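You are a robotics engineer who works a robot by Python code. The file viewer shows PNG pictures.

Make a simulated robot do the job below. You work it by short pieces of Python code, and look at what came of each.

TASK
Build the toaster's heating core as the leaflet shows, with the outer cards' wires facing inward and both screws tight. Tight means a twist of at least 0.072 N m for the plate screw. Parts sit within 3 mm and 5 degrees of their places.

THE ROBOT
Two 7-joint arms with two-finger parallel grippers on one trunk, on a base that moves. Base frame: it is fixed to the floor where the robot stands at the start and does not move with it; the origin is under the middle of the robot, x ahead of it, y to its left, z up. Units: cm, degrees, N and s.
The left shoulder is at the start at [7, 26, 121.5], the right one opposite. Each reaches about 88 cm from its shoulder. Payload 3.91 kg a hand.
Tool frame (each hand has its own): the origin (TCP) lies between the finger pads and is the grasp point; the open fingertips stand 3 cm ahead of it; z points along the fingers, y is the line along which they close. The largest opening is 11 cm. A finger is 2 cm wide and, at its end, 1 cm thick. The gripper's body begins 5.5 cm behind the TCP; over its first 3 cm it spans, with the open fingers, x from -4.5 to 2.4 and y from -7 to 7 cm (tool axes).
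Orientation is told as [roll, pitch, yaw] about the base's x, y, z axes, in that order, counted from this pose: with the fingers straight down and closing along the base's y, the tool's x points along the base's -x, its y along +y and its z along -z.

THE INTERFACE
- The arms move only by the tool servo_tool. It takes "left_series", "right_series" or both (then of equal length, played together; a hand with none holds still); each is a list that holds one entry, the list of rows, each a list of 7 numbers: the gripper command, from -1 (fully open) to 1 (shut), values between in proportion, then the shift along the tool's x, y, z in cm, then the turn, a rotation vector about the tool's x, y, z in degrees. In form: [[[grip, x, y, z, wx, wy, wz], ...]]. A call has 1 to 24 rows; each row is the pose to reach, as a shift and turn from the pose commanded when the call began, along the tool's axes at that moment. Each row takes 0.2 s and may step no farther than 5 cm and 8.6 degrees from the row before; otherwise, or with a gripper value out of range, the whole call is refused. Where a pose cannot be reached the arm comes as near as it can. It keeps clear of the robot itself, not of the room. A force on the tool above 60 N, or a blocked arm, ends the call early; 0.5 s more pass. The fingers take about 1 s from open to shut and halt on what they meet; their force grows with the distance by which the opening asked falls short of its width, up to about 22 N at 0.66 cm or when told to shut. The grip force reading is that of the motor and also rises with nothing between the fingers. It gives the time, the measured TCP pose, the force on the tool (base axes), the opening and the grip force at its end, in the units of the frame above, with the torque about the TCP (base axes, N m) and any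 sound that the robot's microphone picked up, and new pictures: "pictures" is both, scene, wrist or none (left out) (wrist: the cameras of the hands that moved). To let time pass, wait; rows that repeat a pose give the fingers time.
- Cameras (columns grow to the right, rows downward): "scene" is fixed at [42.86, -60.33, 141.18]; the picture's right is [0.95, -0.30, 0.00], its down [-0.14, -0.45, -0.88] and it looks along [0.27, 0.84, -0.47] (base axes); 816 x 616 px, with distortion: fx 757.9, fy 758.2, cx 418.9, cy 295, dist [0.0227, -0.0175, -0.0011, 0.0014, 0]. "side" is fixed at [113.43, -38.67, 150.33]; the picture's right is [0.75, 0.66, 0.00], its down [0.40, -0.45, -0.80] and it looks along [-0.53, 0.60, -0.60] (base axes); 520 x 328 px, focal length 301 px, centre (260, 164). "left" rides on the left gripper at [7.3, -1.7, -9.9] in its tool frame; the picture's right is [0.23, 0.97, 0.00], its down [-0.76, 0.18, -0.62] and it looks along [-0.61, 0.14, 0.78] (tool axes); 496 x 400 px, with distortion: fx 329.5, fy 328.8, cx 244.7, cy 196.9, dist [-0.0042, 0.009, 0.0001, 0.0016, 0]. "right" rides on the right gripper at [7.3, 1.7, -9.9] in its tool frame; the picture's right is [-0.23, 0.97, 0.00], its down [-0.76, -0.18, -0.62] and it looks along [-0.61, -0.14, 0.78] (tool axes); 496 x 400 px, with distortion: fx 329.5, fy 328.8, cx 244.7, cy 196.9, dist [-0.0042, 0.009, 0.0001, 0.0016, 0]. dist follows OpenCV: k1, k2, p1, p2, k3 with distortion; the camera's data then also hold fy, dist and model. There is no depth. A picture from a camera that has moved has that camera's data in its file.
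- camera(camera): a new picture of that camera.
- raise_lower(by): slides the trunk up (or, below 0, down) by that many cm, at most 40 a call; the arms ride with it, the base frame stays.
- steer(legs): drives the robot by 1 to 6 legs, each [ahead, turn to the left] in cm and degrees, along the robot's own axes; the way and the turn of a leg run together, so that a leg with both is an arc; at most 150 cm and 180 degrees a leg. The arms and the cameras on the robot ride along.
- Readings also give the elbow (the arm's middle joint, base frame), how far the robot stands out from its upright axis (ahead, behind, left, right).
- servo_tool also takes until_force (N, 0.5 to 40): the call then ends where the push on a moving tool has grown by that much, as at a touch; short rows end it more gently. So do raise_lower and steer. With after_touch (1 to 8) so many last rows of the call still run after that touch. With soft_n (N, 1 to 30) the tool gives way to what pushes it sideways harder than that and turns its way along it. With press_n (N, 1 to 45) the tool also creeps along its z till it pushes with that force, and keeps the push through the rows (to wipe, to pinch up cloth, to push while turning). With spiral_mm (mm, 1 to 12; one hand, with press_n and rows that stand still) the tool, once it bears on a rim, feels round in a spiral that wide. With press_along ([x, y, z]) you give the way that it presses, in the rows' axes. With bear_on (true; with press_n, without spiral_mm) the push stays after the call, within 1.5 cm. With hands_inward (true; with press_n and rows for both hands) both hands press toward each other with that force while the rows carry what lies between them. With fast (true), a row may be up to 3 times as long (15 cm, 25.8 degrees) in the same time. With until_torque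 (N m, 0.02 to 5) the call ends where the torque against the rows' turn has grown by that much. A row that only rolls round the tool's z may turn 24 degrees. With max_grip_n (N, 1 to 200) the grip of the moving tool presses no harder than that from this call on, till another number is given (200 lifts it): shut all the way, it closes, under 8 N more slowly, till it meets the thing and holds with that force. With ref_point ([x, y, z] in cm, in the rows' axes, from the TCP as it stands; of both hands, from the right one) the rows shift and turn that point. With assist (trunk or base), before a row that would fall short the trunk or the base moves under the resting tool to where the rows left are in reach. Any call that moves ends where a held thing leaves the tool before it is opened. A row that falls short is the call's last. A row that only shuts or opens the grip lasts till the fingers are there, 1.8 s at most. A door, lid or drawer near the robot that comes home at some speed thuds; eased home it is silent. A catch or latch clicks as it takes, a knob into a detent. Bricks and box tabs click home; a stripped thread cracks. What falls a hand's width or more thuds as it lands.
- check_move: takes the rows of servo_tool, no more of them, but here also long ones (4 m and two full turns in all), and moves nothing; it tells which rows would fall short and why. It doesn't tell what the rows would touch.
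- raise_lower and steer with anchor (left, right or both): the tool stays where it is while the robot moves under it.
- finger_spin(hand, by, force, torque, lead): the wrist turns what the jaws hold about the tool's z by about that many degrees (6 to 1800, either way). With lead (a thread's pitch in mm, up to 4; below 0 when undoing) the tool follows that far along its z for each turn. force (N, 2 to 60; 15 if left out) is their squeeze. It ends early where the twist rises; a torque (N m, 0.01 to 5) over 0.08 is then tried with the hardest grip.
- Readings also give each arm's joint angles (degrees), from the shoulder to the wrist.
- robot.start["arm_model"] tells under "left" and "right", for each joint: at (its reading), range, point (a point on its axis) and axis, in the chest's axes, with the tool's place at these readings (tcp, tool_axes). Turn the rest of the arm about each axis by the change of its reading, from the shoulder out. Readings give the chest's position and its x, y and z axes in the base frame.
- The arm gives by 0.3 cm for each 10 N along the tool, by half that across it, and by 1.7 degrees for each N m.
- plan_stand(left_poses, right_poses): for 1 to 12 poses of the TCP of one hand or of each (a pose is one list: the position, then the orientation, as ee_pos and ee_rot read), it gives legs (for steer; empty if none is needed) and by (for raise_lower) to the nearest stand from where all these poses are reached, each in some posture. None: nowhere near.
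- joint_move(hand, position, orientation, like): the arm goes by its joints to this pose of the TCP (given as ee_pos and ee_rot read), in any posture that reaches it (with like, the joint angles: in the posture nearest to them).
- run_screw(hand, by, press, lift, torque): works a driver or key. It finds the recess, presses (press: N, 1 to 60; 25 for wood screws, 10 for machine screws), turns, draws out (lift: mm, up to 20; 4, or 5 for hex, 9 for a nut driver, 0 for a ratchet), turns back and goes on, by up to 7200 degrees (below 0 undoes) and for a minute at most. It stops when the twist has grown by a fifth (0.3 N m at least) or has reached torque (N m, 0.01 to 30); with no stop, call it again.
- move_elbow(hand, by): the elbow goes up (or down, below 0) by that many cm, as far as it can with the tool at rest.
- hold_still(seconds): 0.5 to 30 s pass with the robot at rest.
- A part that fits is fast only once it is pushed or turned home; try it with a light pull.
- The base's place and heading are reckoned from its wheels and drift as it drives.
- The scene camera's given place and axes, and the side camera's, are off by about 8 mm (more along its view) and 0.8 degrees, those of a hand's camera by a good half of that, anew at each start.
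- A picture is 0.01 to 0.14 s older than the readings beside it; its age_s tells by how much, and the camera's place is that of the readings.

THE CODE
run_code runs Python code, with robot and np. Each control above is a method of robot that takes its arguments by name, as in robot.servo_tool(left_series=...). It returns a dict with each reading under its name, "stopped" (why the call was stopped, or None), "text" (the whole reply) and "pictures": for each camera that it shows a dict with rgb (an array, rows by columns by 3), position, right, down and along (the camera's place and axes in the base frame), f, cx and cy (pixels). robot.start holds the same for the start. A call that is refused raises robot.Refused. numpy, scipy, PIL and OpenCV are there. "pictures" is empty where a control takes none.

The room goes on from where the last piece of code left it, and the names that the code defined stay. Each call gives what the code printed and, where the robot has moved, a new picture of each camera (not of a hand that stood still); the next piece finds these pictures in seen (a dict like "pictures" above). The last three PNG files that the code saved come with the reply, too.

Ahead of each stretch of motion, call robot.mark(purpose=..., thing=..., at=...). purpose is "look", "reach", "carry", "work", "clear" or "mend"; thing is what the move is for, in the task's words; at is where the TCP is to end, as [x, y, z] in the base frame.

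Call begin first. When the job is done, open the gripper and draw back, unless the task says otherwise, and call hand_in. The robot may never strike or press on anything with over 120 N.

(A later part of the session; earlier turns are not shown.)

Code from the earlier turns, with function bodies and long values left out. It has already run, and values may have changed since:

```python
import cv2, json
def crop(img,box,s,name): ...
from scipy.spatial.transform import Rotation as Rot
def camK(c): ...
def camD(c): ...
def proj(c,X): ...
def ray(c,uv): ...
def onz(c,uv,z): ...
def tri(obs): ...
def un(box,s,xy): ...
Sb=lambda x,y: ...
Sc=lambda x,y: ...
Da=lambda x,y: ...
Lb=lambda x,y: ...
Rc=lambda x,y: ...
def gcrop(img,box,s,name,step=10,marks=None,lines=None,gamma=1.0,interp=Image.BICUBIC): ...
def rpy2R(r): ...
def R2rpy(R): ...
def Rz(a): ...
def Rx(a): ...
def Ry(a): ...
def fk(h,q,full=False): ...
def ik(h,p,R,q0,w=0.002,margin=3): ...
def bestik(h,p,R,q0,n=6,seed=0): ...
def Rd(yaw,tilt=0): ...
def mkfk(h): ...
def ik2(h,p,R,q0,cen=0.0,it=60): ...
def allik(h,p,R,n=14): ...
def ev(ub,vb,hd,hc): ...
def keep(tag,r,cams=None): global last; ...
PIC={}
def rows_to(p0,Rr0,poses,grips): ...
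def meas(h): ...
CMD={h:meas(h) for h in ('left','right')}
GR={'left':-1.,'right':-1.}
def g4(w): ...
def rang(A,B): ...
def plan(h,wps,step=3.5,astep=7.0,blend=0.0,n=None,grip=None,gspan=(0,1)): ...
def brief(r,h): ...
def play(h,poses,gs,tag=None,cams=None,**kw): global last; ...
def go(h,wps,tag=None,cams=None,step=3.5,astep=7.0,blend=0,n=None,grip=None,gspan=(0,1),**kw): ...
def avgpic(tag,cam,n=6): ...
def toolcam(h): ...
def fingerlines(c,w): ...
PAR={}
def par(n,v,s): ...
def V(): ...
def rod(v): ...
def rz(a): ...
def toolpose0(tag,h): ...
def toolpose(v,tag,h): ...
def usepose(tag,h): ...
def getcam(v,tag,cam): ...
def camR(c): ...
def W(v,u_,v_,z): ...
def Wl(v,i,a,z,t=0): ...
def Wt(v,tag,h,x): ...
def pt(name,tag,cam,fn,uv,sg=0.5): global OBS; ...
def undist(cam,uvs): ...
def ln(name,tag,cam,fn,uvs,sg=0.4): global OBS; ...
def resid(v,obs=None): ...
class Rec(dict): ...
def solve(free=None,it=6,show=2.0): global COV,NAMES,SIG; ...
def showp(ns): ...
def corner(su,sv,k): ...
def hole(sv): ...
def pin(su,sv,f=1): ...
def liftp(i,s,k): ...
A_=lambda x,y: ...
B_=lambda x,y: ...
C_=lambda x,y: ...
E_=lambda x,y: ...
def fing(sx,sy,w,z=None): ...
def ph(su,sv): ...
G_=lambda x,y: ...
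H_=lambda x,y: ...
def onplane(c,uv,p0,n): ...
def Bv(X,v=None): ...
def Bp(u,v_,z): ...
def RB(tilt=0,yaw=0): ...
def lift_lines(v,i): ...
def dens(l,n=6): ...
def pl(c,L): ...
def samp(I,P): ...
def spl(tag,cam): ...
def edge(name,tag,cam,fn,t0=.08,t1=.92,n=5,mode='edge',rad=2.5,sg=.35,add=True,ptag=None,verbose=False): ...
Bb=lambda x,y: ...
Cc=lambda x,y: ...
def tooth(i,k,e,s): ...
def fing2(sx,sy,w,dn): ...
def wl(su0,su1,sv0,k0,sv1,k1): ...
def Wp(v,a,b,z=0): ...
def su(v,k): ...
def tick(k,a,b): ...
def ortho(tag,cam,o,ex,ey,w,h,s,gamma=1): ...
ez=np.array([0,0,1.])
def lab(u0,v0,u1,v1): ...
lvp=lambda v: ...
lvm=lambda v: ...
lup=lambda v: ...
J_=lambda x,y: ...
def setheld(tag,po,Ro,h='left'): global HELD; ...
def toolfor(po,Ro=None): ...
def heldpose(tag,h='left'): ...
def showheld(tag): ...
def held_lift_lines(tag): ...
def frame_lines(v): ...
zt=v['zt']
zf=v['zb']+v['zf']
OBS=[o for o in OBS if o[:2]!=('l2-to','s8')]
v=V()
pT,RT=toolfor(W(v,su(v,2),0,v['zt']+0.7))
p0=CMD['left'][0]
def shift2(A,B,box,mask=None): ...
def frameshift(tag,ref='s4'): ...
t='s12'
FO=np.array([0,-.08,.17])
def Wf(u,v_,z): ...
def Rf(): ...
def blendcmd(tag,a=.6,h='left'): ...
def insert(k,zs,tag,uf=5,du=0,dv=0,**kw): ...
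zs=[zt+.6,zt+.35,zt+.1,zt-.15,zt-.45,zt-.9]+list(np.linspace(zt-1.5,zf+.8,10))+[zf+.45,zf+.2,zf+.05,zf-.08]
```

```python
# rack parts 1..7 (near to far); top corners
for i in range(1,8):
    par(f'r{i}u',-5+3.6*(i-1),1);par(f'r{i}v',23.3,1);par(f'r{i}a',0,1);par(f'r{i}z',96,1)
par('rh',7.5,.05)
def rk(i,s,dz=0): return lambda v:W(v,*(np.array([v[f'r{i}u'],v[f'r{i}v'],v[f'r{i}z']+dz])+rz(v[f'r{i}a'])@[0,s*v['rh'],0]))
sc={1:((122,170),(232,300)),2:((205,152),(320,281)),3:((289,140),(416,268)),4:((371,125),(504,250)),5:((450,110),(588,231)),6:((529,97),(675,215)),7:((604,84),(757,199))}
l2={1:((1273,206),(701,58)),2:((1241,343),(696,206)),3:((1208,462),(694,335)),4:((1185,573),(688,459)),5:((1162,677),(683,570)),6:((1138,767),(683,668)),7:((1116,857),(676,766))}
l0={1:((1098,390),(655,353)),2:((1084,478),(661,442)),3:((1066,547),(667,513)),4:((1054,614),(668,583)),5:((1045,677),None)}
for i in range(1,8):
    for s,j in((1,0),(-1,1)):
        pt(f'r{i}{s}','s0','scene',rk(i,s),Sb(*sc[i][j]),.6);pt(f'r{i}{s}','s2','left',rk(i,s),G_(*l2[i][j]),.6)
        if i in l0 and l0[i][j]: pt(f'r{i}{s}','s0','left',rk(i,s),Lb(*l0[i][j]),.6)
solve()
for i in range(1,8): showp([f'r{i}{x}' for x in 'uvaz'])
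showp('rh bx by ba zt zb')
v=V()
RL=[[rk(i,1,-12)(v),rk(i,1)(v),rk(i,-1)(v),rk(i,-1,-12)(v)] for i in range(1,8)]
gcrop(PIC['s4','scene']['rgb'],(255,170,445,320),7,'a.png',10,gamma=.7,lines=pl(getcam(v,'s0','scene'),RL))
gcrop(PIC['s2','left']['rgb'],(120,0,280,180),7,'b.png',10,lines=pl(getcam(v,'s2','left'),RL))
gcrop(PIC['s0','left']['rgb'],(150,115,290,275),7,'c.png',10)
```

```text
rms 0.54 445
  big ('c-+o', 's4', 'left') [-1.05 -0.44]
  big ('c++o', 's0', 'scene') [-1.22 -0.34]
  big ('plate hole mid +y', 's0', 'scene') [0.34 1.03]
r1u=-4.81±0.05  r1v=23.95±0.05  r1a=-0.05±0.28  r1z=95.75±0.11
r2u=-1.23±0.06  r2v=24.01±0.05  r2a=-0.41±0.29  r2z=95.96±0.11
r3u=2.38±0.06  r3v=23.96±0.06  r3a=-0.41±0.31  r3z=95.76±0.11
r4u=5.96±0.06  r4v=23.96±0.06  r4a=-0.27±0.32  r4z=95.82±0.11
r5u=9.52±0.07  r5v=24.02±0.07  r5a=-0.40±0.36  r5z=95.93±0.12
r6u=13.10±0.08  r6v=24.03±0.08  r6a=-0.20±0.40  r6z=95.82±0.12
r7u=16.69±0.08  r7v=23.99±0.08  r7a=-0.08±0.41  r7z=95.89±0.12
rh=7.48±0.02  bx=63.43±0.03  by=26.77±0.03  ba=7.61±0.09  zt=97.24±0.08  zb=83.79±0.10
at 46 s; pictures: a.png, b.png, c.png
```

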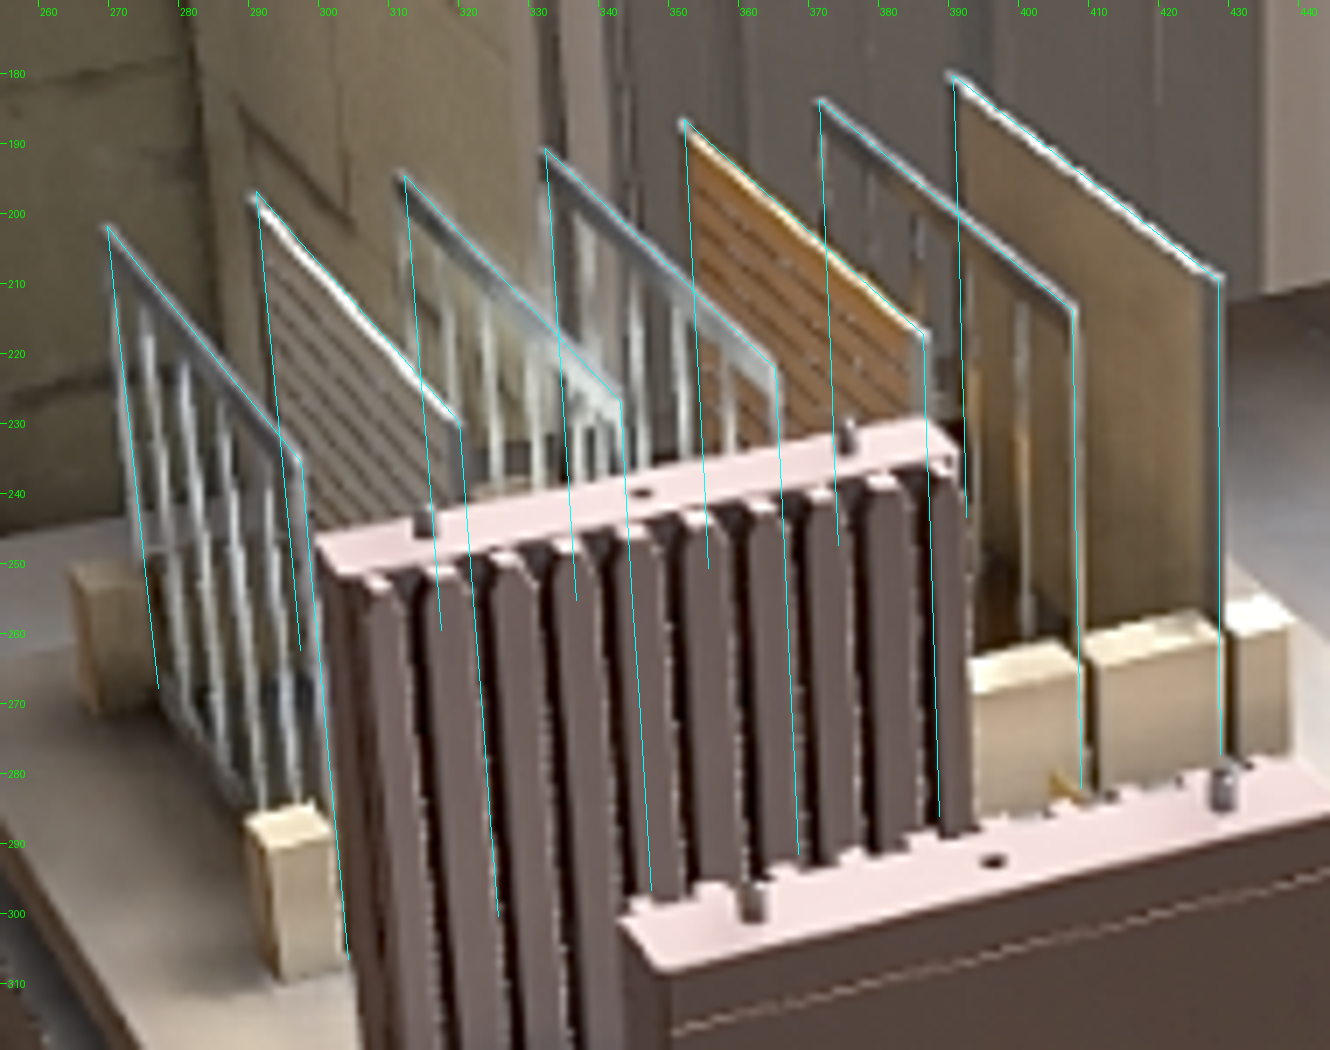

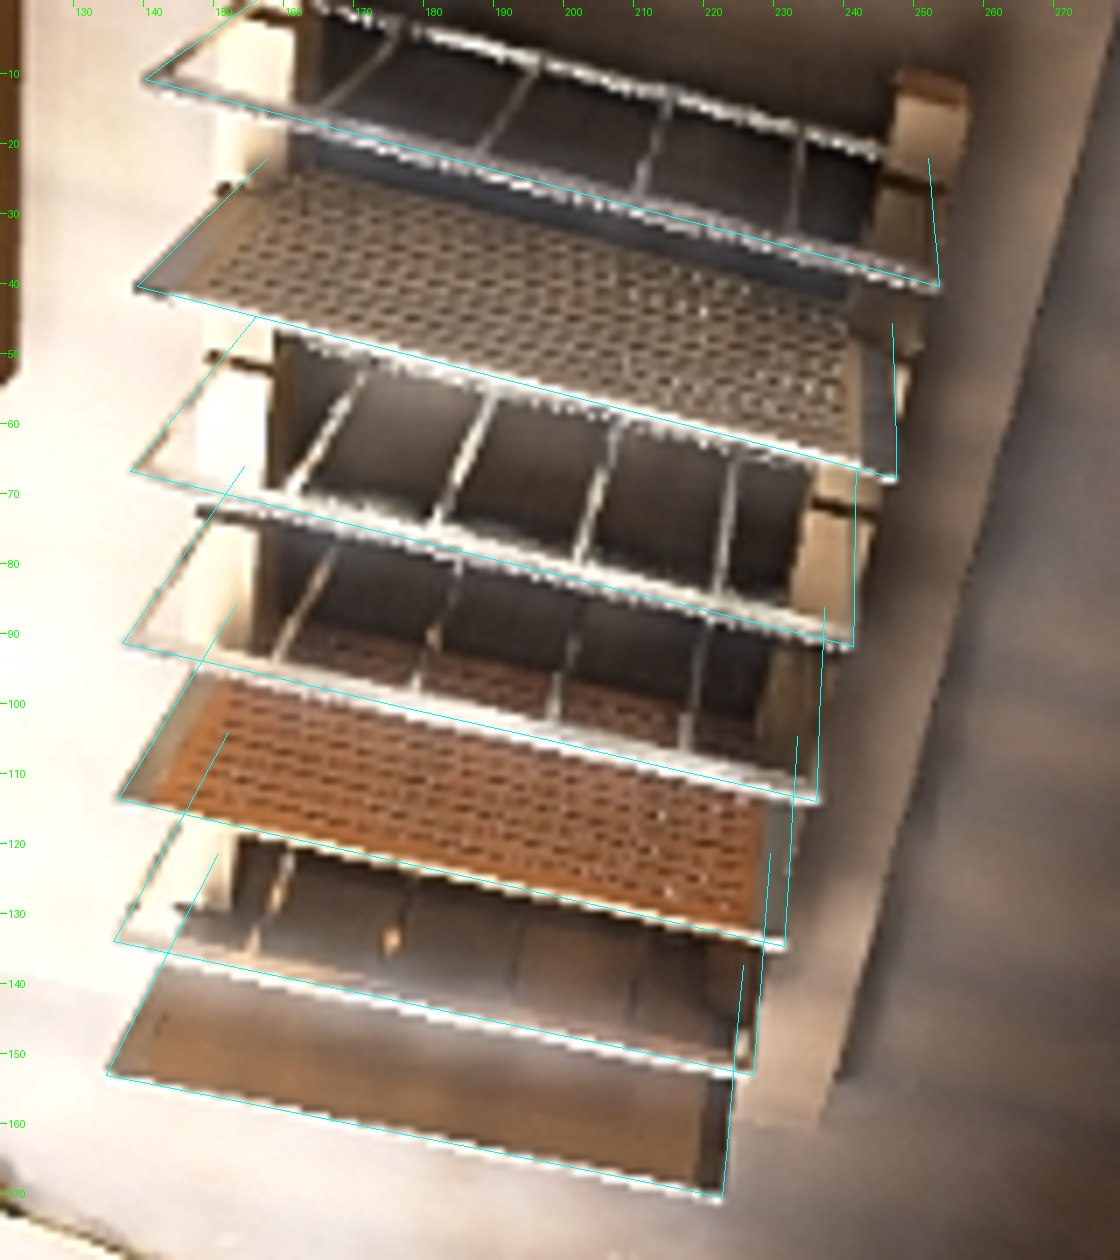

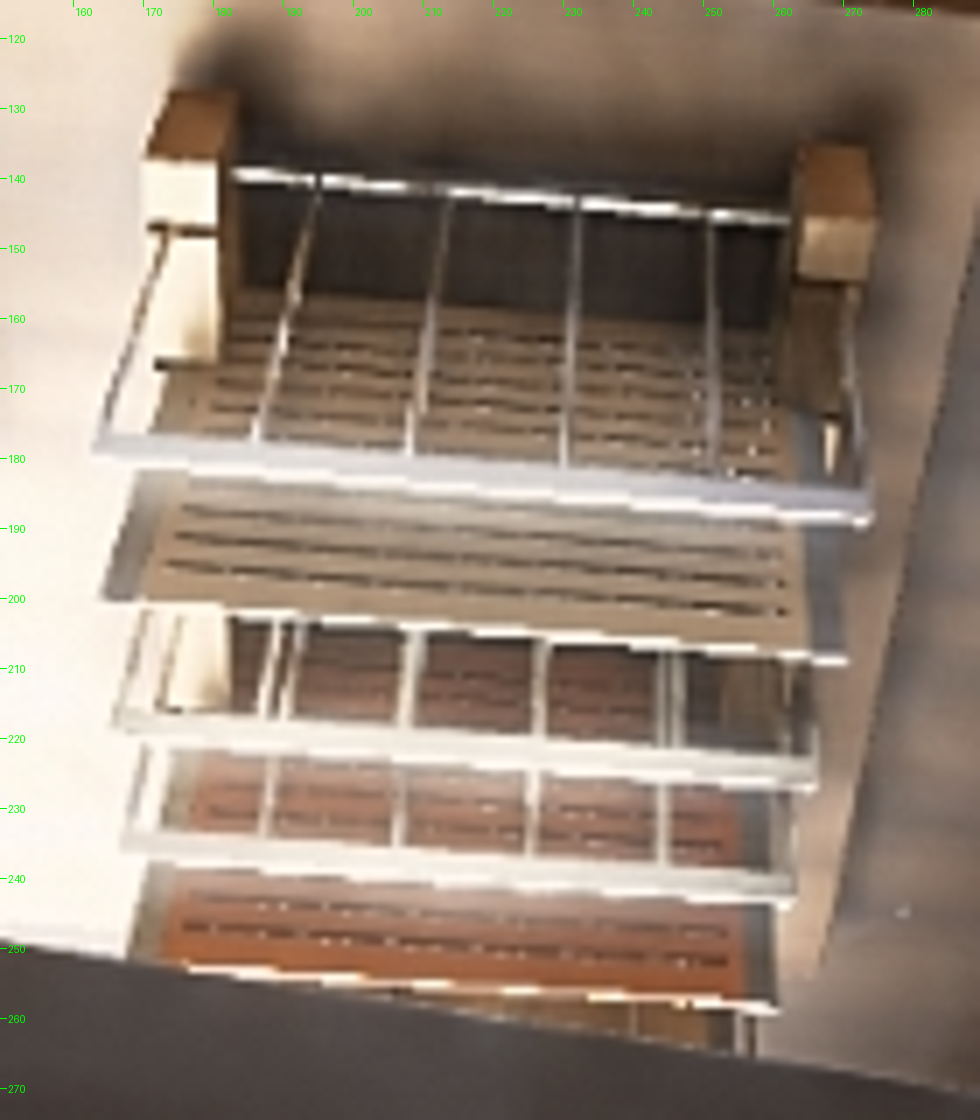

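```python
v=V()
CMD['left']=toolpose(v,'s13','left');p0,Rr=CMD['left']
robot.mark(purpose='clear',thing='second lift',at=list(map(float,p0+ez*3)))
r=play('left',[(p0,Rr),(p0+ez*.8,Rr),(p0+ez*2.6,Rr)],[g4(2.0)]*3,tag='s14',cams=['left'])
pg=W(v,v['r5u'],24.0,95.9+3-1.2)
robot.mark(purpose='reach',thing='orange card',at=list(map(float,pg)))
r=go('left',[(np.r_[p0[:2],104.5],Rr),(W(v,6,12,107),RB(3)),(np.r_[pg[:2],106],RB(0))],step=3,blend=1.3,tag='s15')
avgpic('s15','left',3)
gcrop(PIC['s15','left']['rgb'],(0,0,496,300),3,'a.png',20,lines=pl(getcam(v,'s15','left'),RL))
gcrop(PIC['s15','left']['rgb'],(0,110,400,270),4,'b.png',20)
```

```text
t=47.8 left B=[ 2.68   0.652 91.11 ] rot=[0.4, 9.8, -82.2] F=[0.1, -0.1, 0.0] T=[0.01, -0.01, 0.02] w=2.03 gf=0.0 q=[86.5, 17.9, -120.9, 99.9, -68.6, -10.4, 82.3] chestz=133.47 stopped=None ["left joints allow a turn about the tool's z of: [260.0, -90.0]"]
t=51.6 left B=[  9.454  23.869 106.06 ] rot=[-0.1, 0.2, -82.7] F=[0.5, 0.3, 0.4] T=[-0.01, 0.01, -0.01] w=2.03 gf=0.1 q=[107.4, 48.2, -124.4, 90.1, -69.0, 11.4, 40.2] chestz=133.86 stopped=None ["left joints allow a turn about the tool's z of: [220.0, -130.0]"]
at 52 s; pictures: scene, left, side, a.png, b.png
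```

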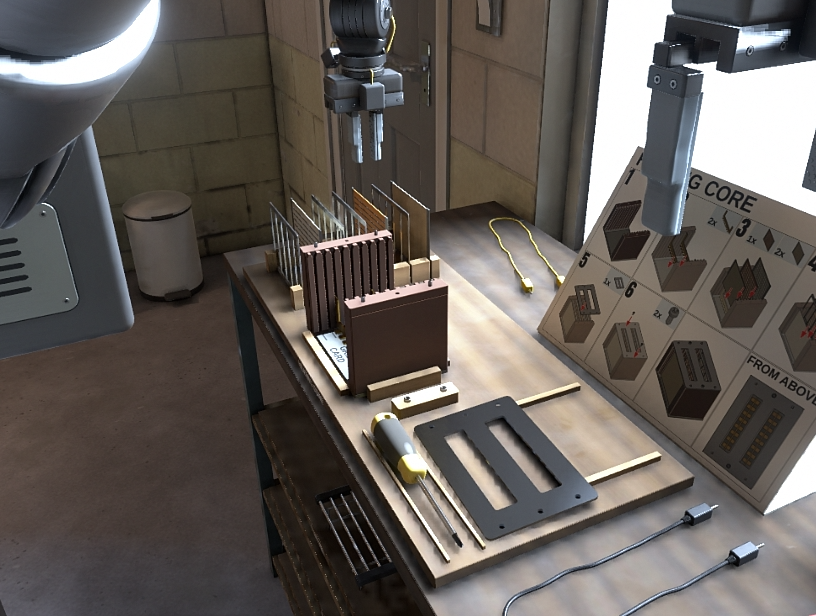

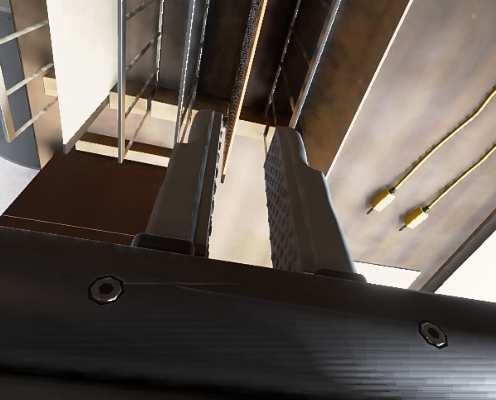

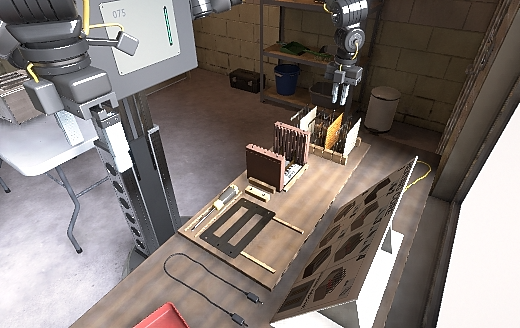

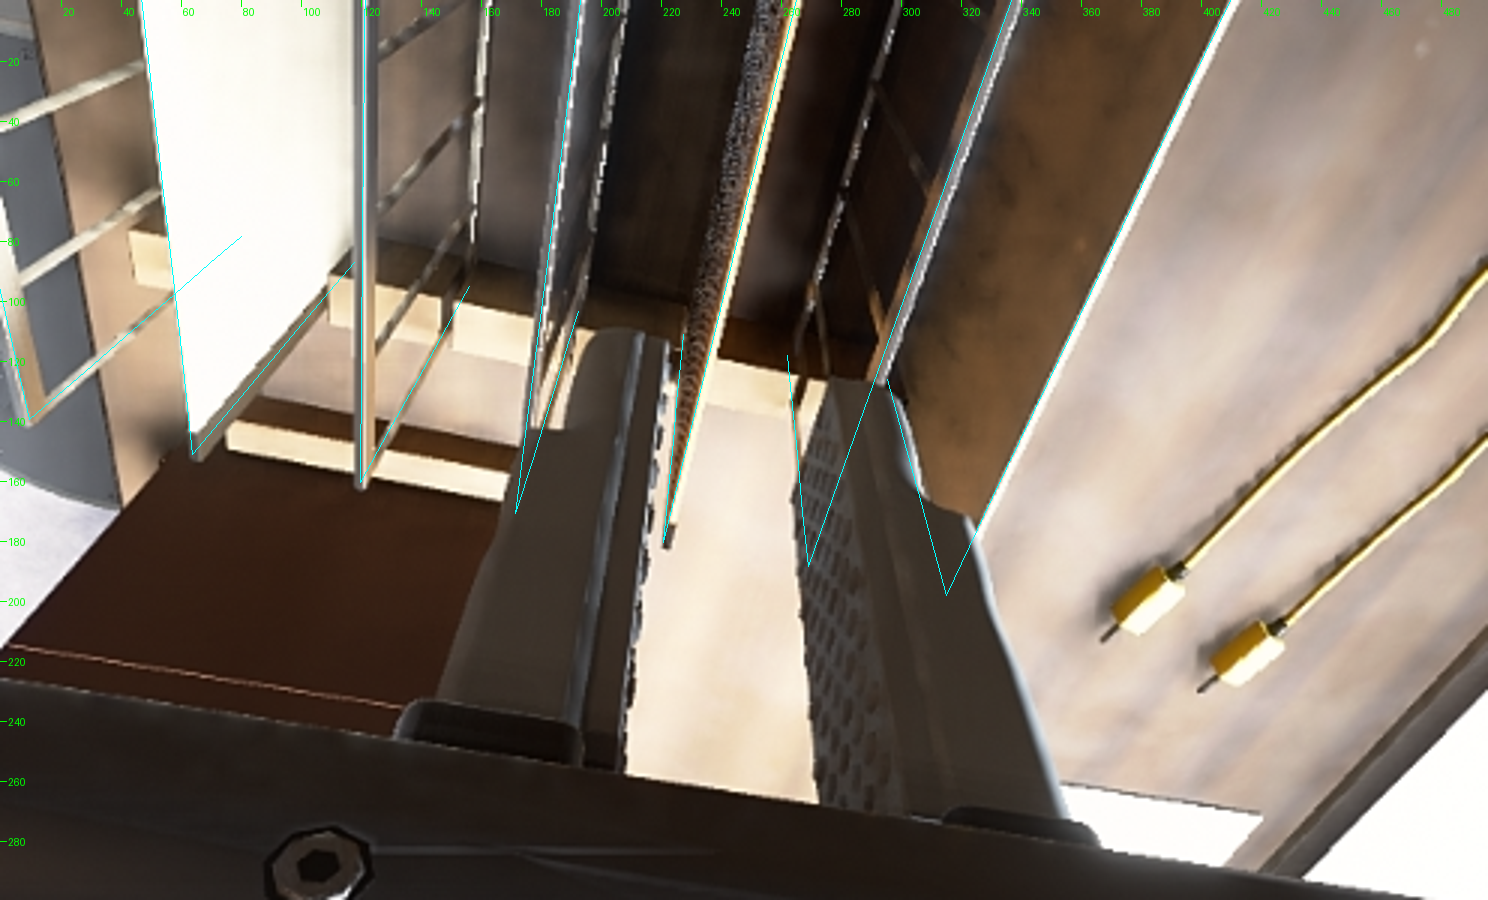

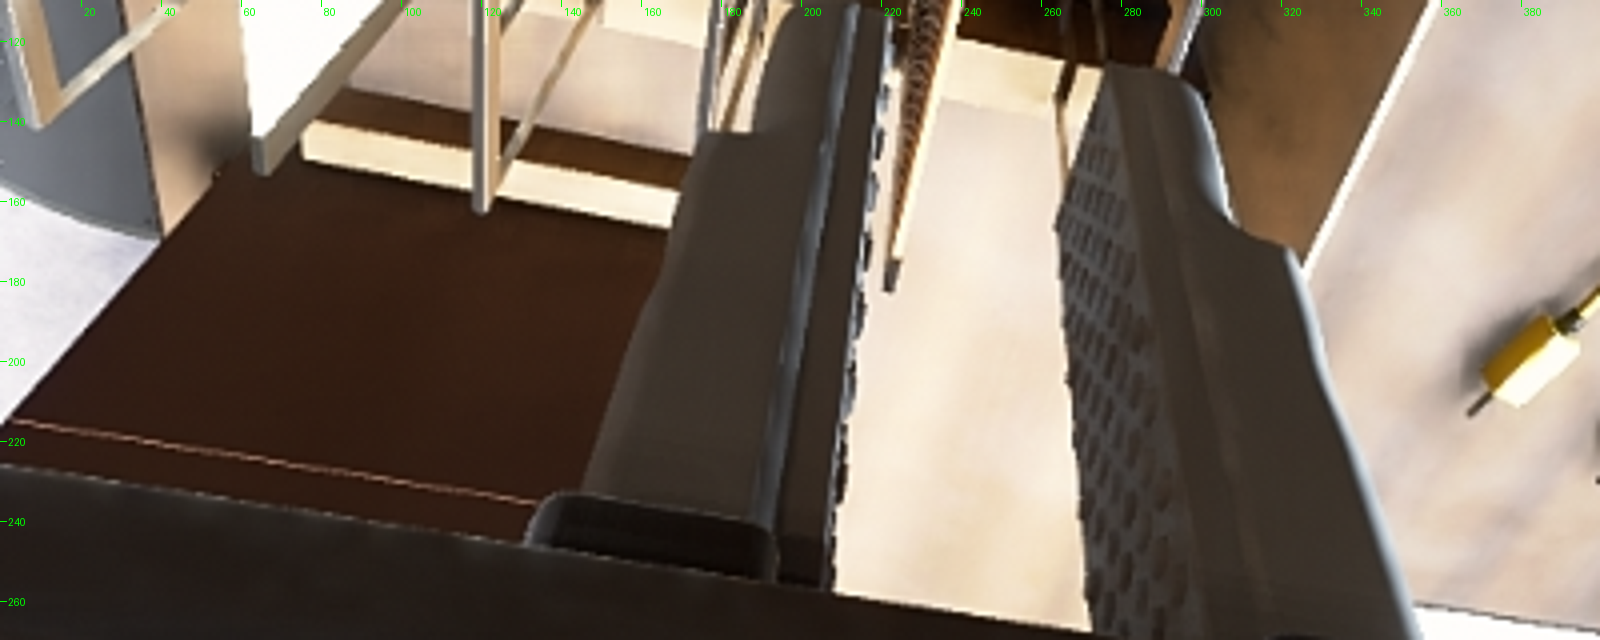

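```python
K_=lambda x,y:un((0,110),4,(x,y))
for i,xy in {1:(33,129),2:(260,175),3:(480,213),5:(888,293)}.items(): pt(f'r{i}-1','s15','left',rk(i,-1),K_(*xy),.35)
def rkl(i,a,b): return lambda v:(rk(i,a)(v),rk(i,b)(v))
edge('r5top','s15','left',rkl(5,.3,-.8),n=4,mode='bright',rad=3,verbose=1);edge('r7top','s15','left',rkl(7,.3,-.6),n=4,mode='bright',rad=3,verbose=1)
solve(show=3)
for i in range(1,8): showp([f'r{i}{x}' for x in 'uvaz'])
showp('rh bx by ba zt zb')
v=V();print(Bv(toolpose(v,'s15','left')[0]),R2rpy(toolpose(v,'s15','left')[1]))
```

```text
r5top s15 left [-0.58 -0.61 -0.96 -1.89]
r7top s15 left [-1.49 -1.57 -1.63 -1.5 ]
rms 0.56 461
r1u=-4.85±0.04  r1v=23.92±0.04  r1a=-0.19±0.25  r1z=95.89±0.09
r2u=-1.21±0.04  r2v=23.96±0.04  r2a=-0.28±0.25  r2z=96.03±0.09
r3u=2.36±0.05  r3v=23.91±0.04  r3a=-0.38±0.27  r3z=95.86±0.09
r4u=5.95±0.06  r4v=23.92±0.06  r4a=-0.28±0.32  r4z=95.90±0.10
r5u=9.51±0.04  r5v=23.96±0.05  r5a=0.03±0.19  r5z=96.03±0.09
r6u=13.09±0.08  r6v=24.00±0.07  r6a=-0.19±0.40  r6z=95.90±0.11
r7u=16.71±0.06  r7v=23.97±0.08  r7a=0.01±0.30  r7z=95.96±0.12
rh=7.48±0.02  bx=63.43±0.03  by=26.78±0.03  ba=7.57±0.09  zt=97.29±0.08  zb=83.83±0.10
[  9.43   23.919 106.048] [ -0.136   0.226 -82.586]
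at 52 s; pictures: none, as the robot has not moved
```

```python
blendcmd('s15',.7)
pg=W(v,9.52,23.95,96.0+3-1.2)
robot.mark(purpose='reach',thing='orange card',at=list(map(float,pg)))
poses,gs=plan('left',[(pg,RB(0))],n=6,grip=g4(1.6))
r=play('left',poses+[poses[-1]]*2,gs+[gs[-1],1.0],tag='s16')
print(Bv(pg),Bv(toolpose(v,'s16','left')[0]),R2rpy(toolpose(v,'s16','left')[1]))
gcrop(PIC['s16','left']['rgb'],(0,0,496,300),3,'a.png',20,lines=pl(getcam(v,'s16','left'),[[rk(i,1,-12)(v),rk(i,1)(v),rk(i,-1)(v),rk(i,-1,-12)(v)] for i in range(1,8)]))
gcrop(PIC['s16','scene']['rgb'],(330,160,430,260),10,'b.png',10,gamma=.7,lines=pl(getcam(v,'s16','scene'),[[rk(i,1,-12)(v),rk(i,1)(v),rk(i,-1)(v),rk(i,-1,-12)(v)] for i in(5,)]+[[Wt(v,'s16','left',x) for x in[(-1,-1.1,3),(-1,1.1,3)]]]))
```

```text
t=53.8 left B=[ 9.532 24.016 97.94 ] rot=[0.0, -0.3, -82.5] F=[0.7, -0.4, -0.4] T=[0.01, -0.05, 0.04] w=0.17 gf=22.0 q=[97.4, 46.9, -125.8, 85.7, -59.8, 7.5, 38.9] chestz=133.86 stopped=None ["left joints allow a turn about the tool's z of: [220.0, -140.0]"]
[ 9.52 23.95 97.8 ] [ 9.552 23.98  97.882] [ -0.004  -0.272 -82.493]
at 54 s; pictures: scene, left, side, a.png, b.png
```

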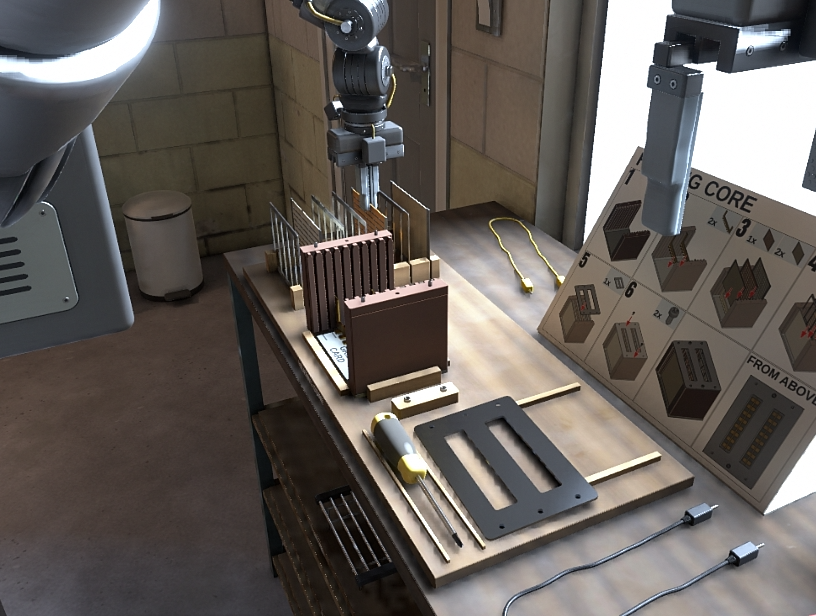

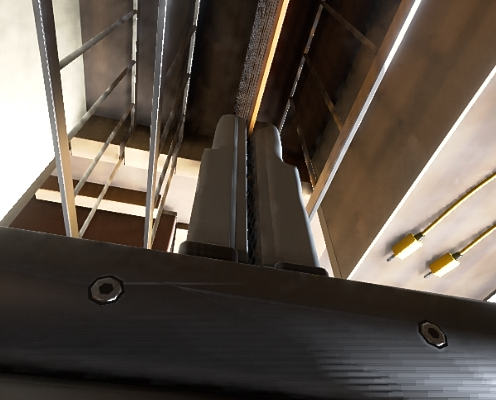

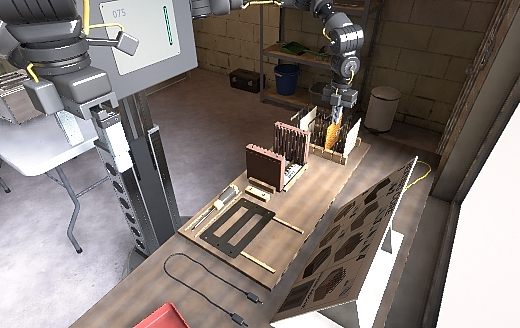

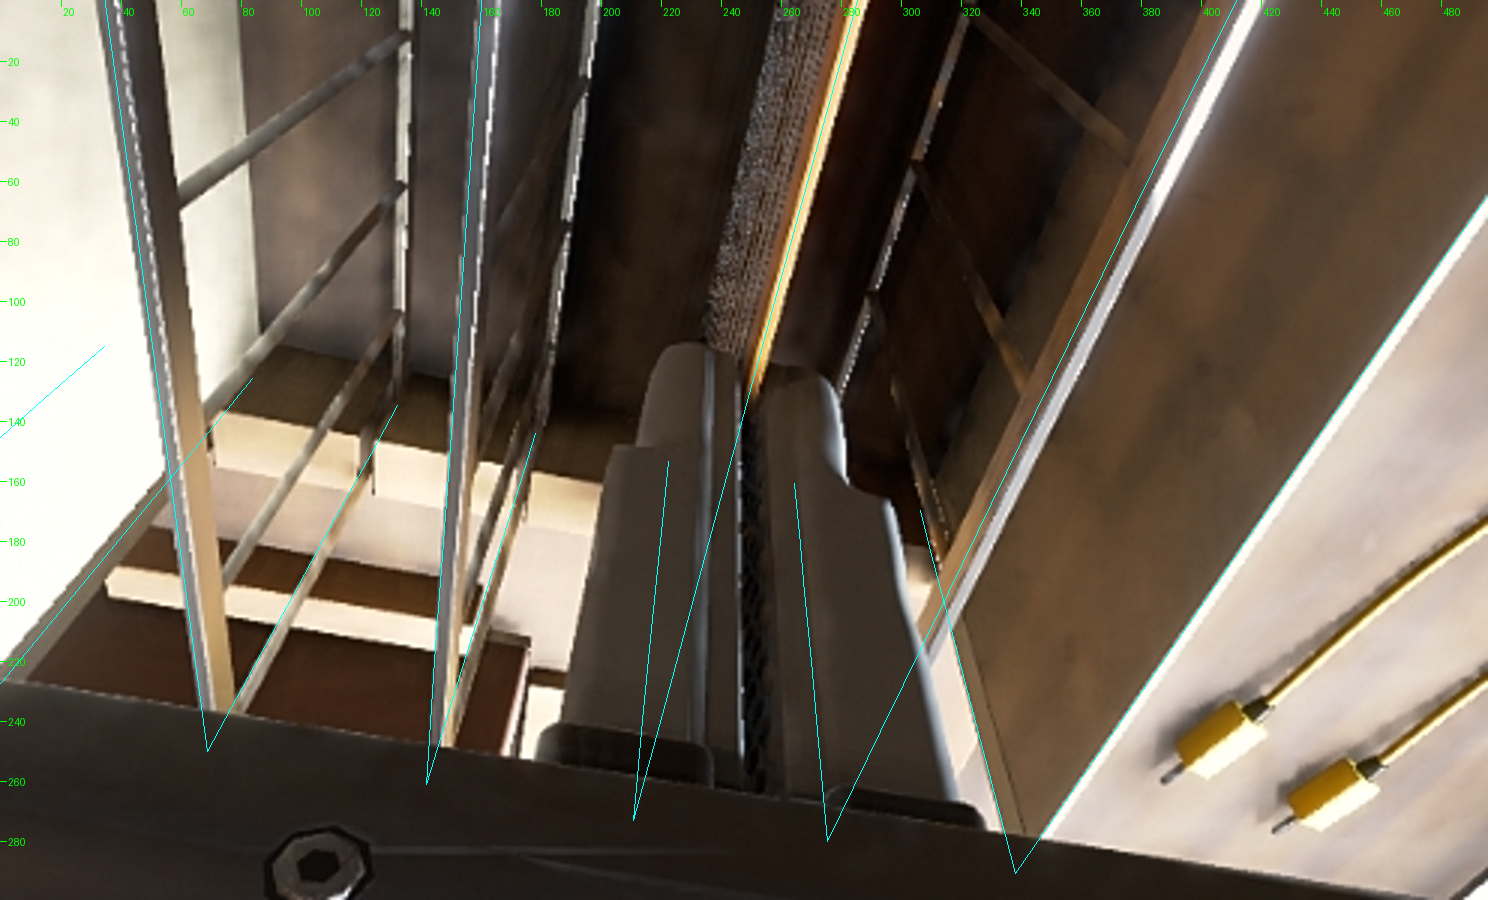

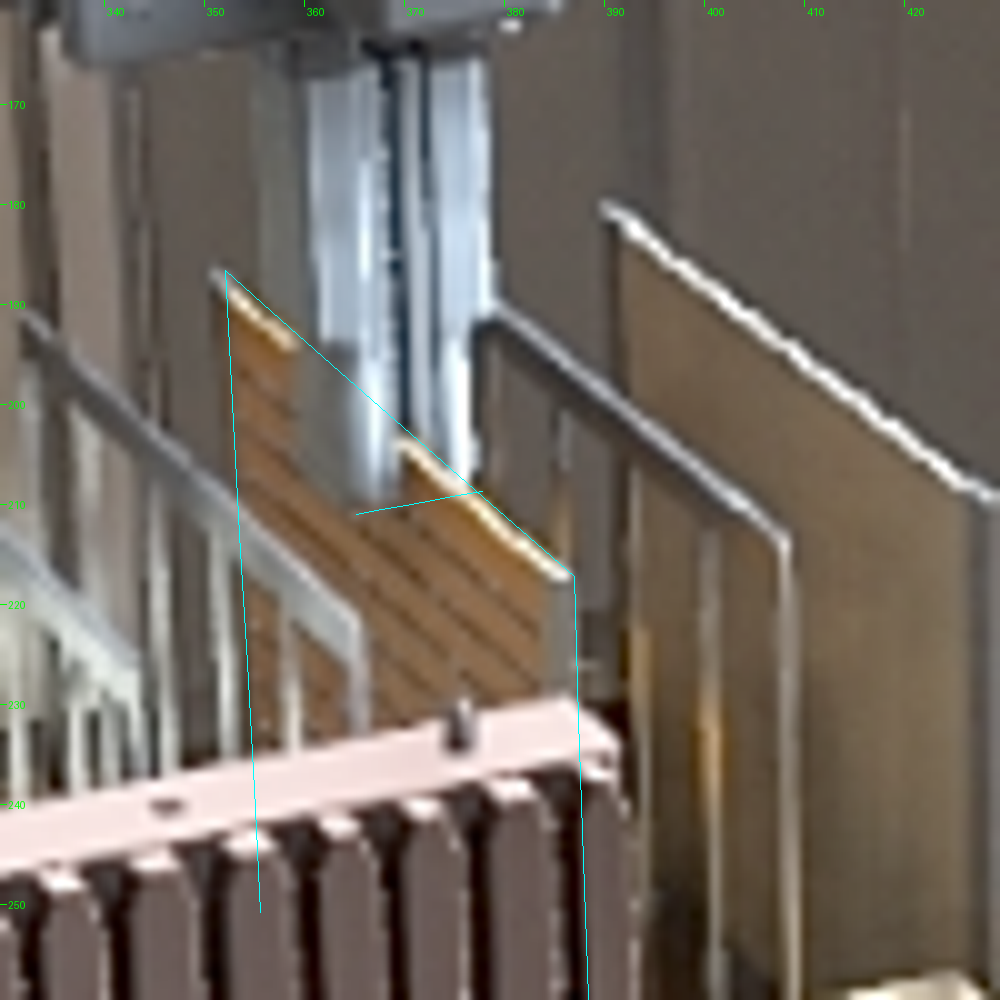

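```python
def setcard(tag,vv=23.95):
    global HELD
    v=V();p,R=toolpose(v,tag,'left');b=Bv(p)
    o=R.T@(W(v,b[0],vv,v['zb'])-p);o[1]=0
    up=R.T@ez;up[1]=0;up/=np.linalg.norm(up);ux=np.array([0,1.,0])
    HELD=(o,np.array([ux,np.cross(up,ux),up]).T)
def card_lines(tag,h=12.1):
    po,Ro=heldpose(tag);f=lambda t,a,z:po+Ro@[t,a,z]
    return [[f(0,-7.5,0),f(0,-7.5,h),f(0,7.5,h),f(0,7.5,0),f(0,-7.5,0)]]
def frame_lines(v=None):
    v=V();L=[]
    for s in(-1,1):
        L.append([Wf(a*v['hw'],s*v[k],v['zt']) for a,k in[(-1,'vi'),(1,'vi'),(1,'vo'),(-1,'vo'),(-1,'vi')]])
        for k in range(-4,5): L.append([Wf(su(v,k),s*v['vi'],v['zt']),Wf(su(v,k),s*7.05,v['zt'])])
    for k in range(-4,5):
        for s in(-1,1): L.append([Wf(su(v,k),s*6,v['zb']+v['zf']),Wf(su(v,k),s*4.5,v['zb']+v['zf'])])
    return L
def Bf(X):
    return rz(-FO[2])@(Bv(X)-[FO[0],FO[1],0])
def showheld(tag):
    po,Ro=heldpose(tag);print('held at',Bf(po),'rot uvz',Rot.from_matrix(Rf().T@Ro).as_rotvec(degrees=True))
def carry(tag0,k,tag,thing):
    v=V();setcard(tag0);blendcmd(tag0,.5);p0,Rr=CMD['left']
    pT,RT=toolfor(Wf(su(v,k),0,v['zt']+0.7),Rf())
    robot.mark(purpose='carry',thing=thing,at=list(map(float,pT-ez*13.1)))
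    zh=pT[2]+2.0
    poses,gs=plan('left',[(p0+ez*5,Rr),(np.r_[p0[:2],zh+.5],RT),(np.r_[pT[:2],zh],RT),(pT,RT)],step=2.9,blend=1.0)
    low=[(Bv(p+R@HELD[0])) for p,R in poses]
    r=play('left',poses,gs,tag=tag);showheld(tag);avgpic(tag,'scene',3)
    gcrop(PIC[tag,'left']['rgb'],(60,0,456,280),3,'a.png',20,lines=pl(getcam(v,tag,'left'),card_lines(tag)+frame_lines()))
    gcrop(PIC[tag,'scene']['rgb'],(295,195,455,315),9,'b.png',10,gamma=.7,lines=pl(getcam(v,tag,'scene'),card_lines(tag)+frame_lines()[:20]))
    return low
low=carry('s16',0,'s17','orange card');print(np.array(low).round(1).tolist())
frameshift('s15')
```

```text
t=58.4 left B=[  0.154  -0.088 112.01 ] rot=[0.1, -0.3, -82.0] F=[-0.1, 0.2, -1.1] T=[0.01, 0.04, 0.01] w=0.16 gf=22.3 q=[113.5, 28.0, -113.6, 123.2, -68.4, 10.7, 93.3] chestz=133.68 stopped=None ["left joints allow a turn about the tool's z of: [260.0, -80.0]"]
held at [ 0.203 -0.063 97.966] rot uvz [ 0.011 -0.088  0.308]
[[9.5, 24.0, 84.1], [9.5, 24.0, 85.1], [9.5, 24.0, 86.6], [9.5, 24.0, 88.8], [9.5, 24.0, 91.5], [9.5, 24.0, 94.1], [9.5, 23.9, 96.8], [9.4, 23.6, 99.1], [8.9, 22.3, 100.3], [8.0, 20.0, 100.4], [7.0, 17.5, 100.4], [6.0, 15.1, 100.3], [5.0, 12.6, 100.3], [4.1, 10.1, 100.2], [3.1, 7.7, 100.2], [2.1, 5.2, 100.1], [1.1, 2.8, 100.1], [0.5, 1.1, 99.6], [0.0, -0.0, 99.2], [-0.0, -0.1, 98.3], [-0.0, -0.1, 98.0]]
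s15 (388, 288, 405, 297) px [0.37 0.28] cc 0.994 duv [ 0.011 -0.086]
s15 (342, 294, 372, 314) px [0.46 0.34] cc 0.996 duv [ 0.019 -0.103]
s15 (424, 281, 450, 294) px [0.47 0.22] cc 0.999 duv [ 0.026 -0.079]
s15 (338, 237, 356, 244) px [0.25 0.29] cc 0.987 duv [-0.004 -0.108]
s15 (298, 241, 324, 258) px [0.07 0.3 ] cc 0.996 duv [-0.023 -0.099]
at 58 s; pictures: scene, left, side, a.png, b.png
```

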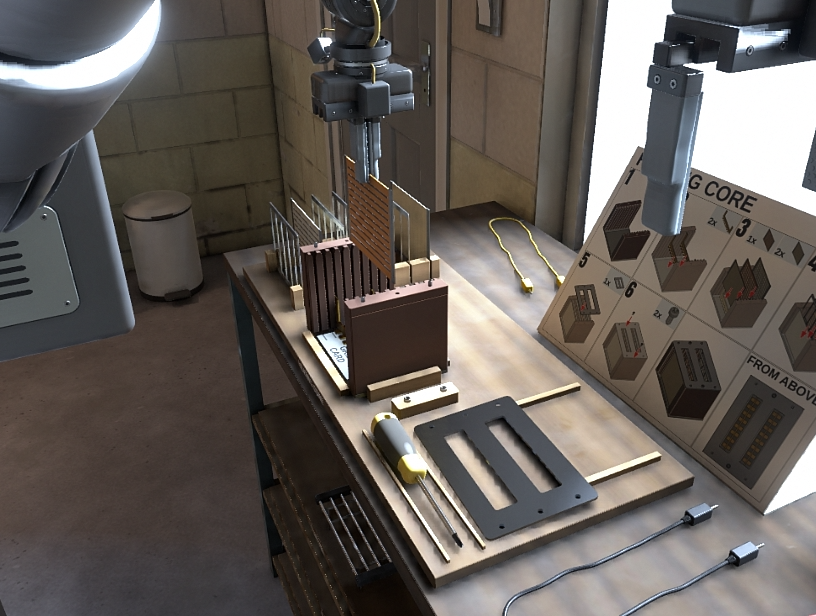

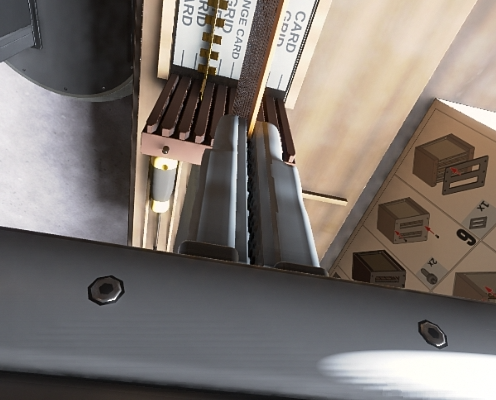

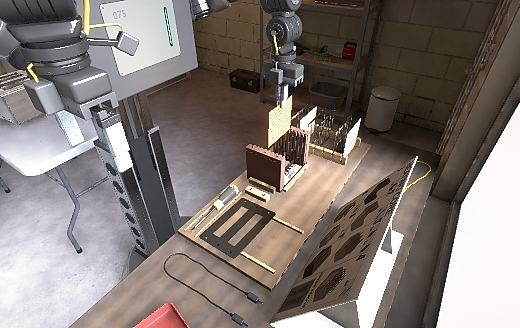

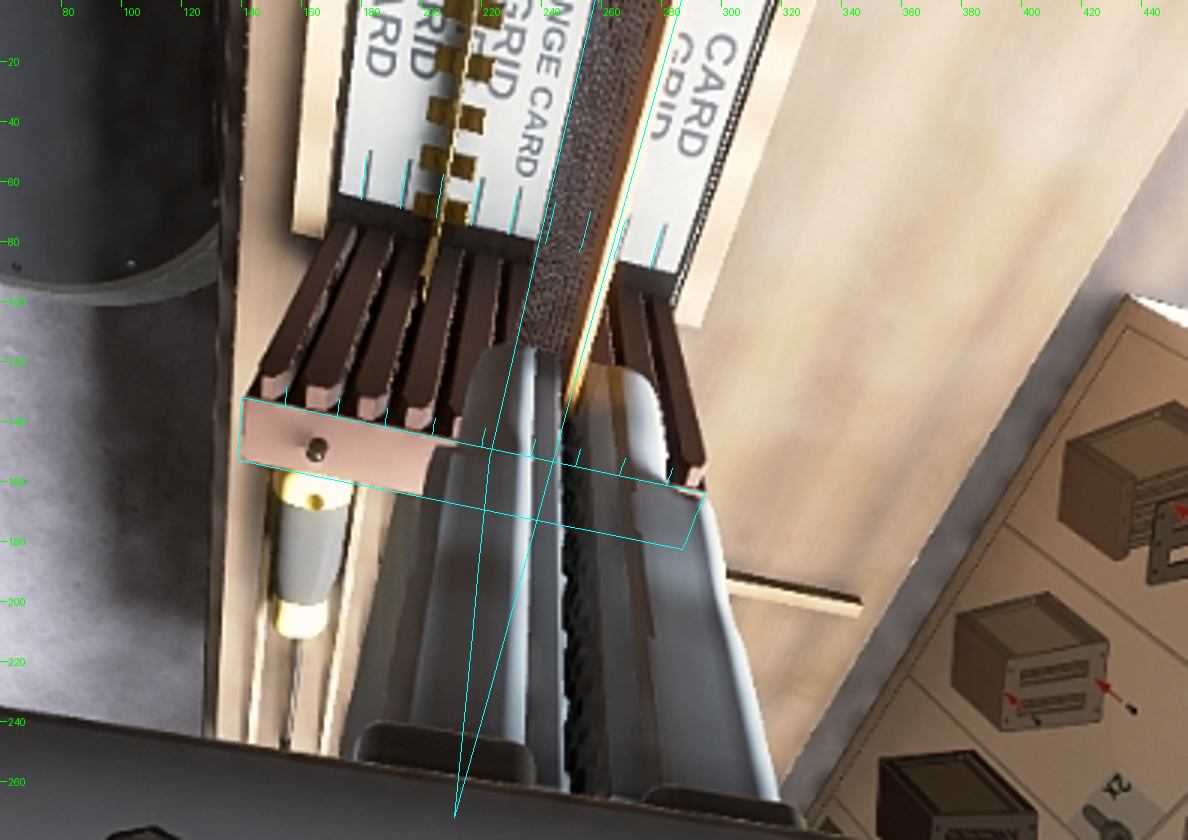

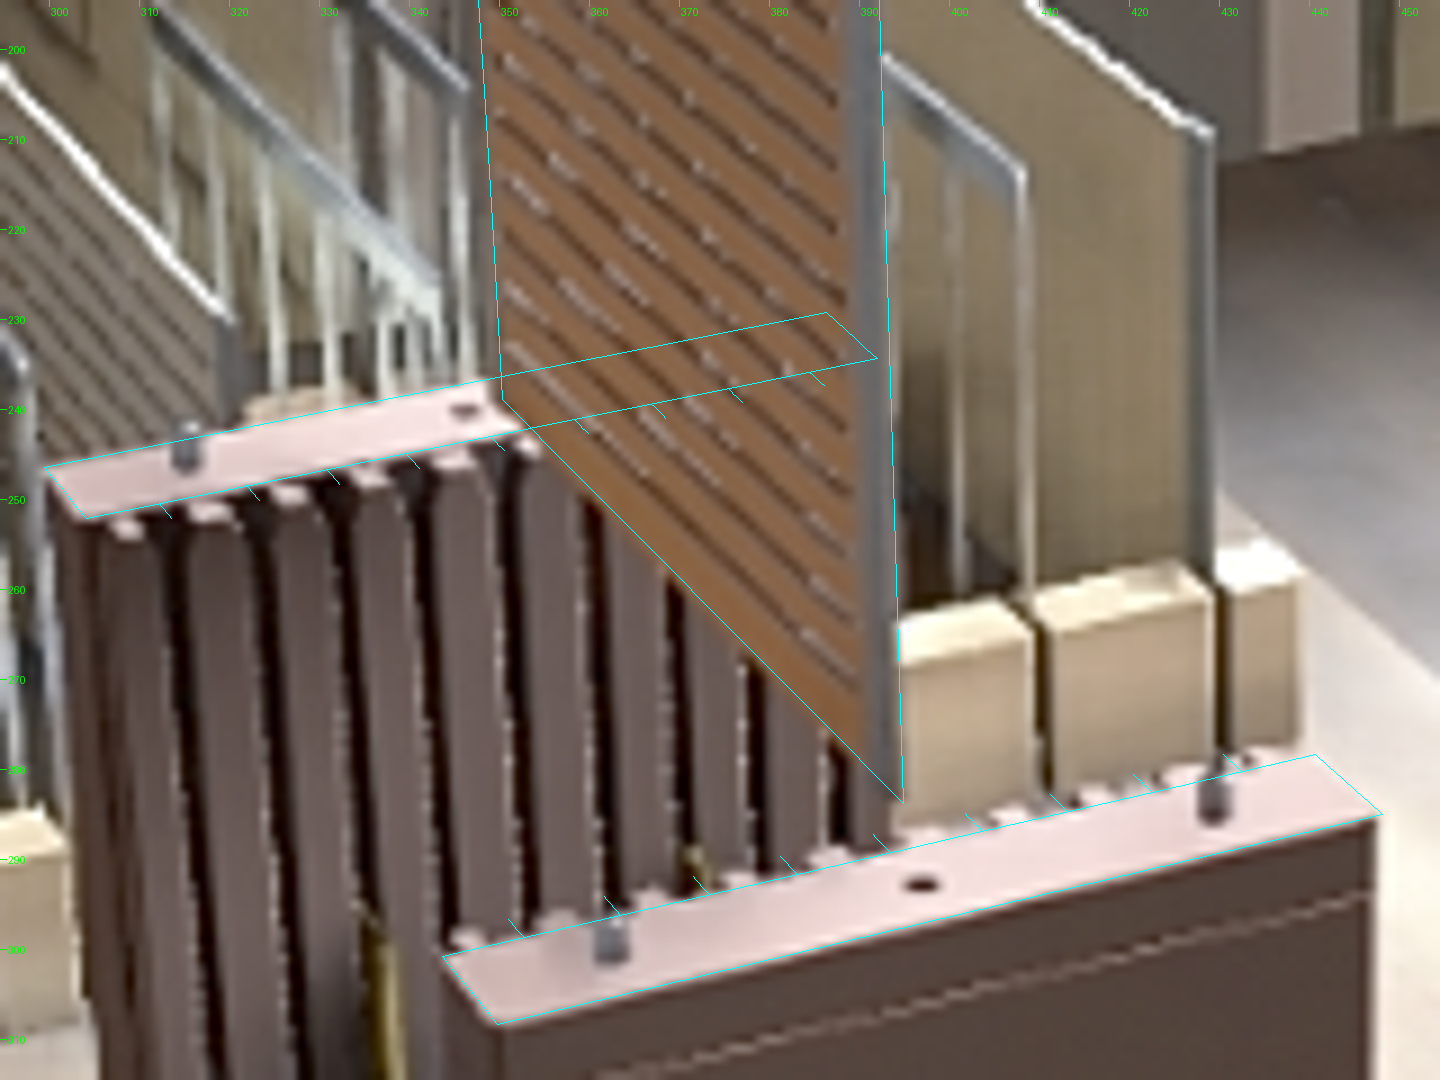

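```python
FO=np.array([0,-.095,.15])
v=V();zt=v['zt'];zf=v['zb']+v['zf'];print(zt,zf)
blendcmd('s17',.8)
zs=[zt+.6,zt+.35,zt+.1,zt-.15,zt-.45,zt-.9]+list(np.linspace(zt-1.5,zf+.8,10))+[zf+.45,zf+.2,zf+.05,zf-.08,zf-.2]
r=insert(0,zs,'s18',dv=.02,uf=4)
```

```text
97.29484651034225 84.8409303250715
t=66.0 left B=[-0.064 -0.059 98.83 ] rot=[-0.3, -0.2, -82.4] F=[-0.8, -0.5, 1.1] T=[-0.02, 0.02, -0.05] w=0.16 gf=22.0 q=[96.7, 25.8, -119.8, 116.2, -62.9, -5.7, 87.2] chestz=133.71 stopped=stopped in row 21 (left hand): the force on the tool changed by as much as was asked; the commanded pose now lies on the row's line, as far along as the tool got ["left joints allow a turn about the tool's z of: [260.0, -80.0]", "stopped in row 21 (left hand): the force on the tool changed by as much as was asked; the commanded pose now lies on the row's line, as far along as the tool got"]
held at [-0.101  0.017 84.809] rot uvz [ 0.114  0.267 -0.059]
at 66 s; pictures: scene, left, side
```

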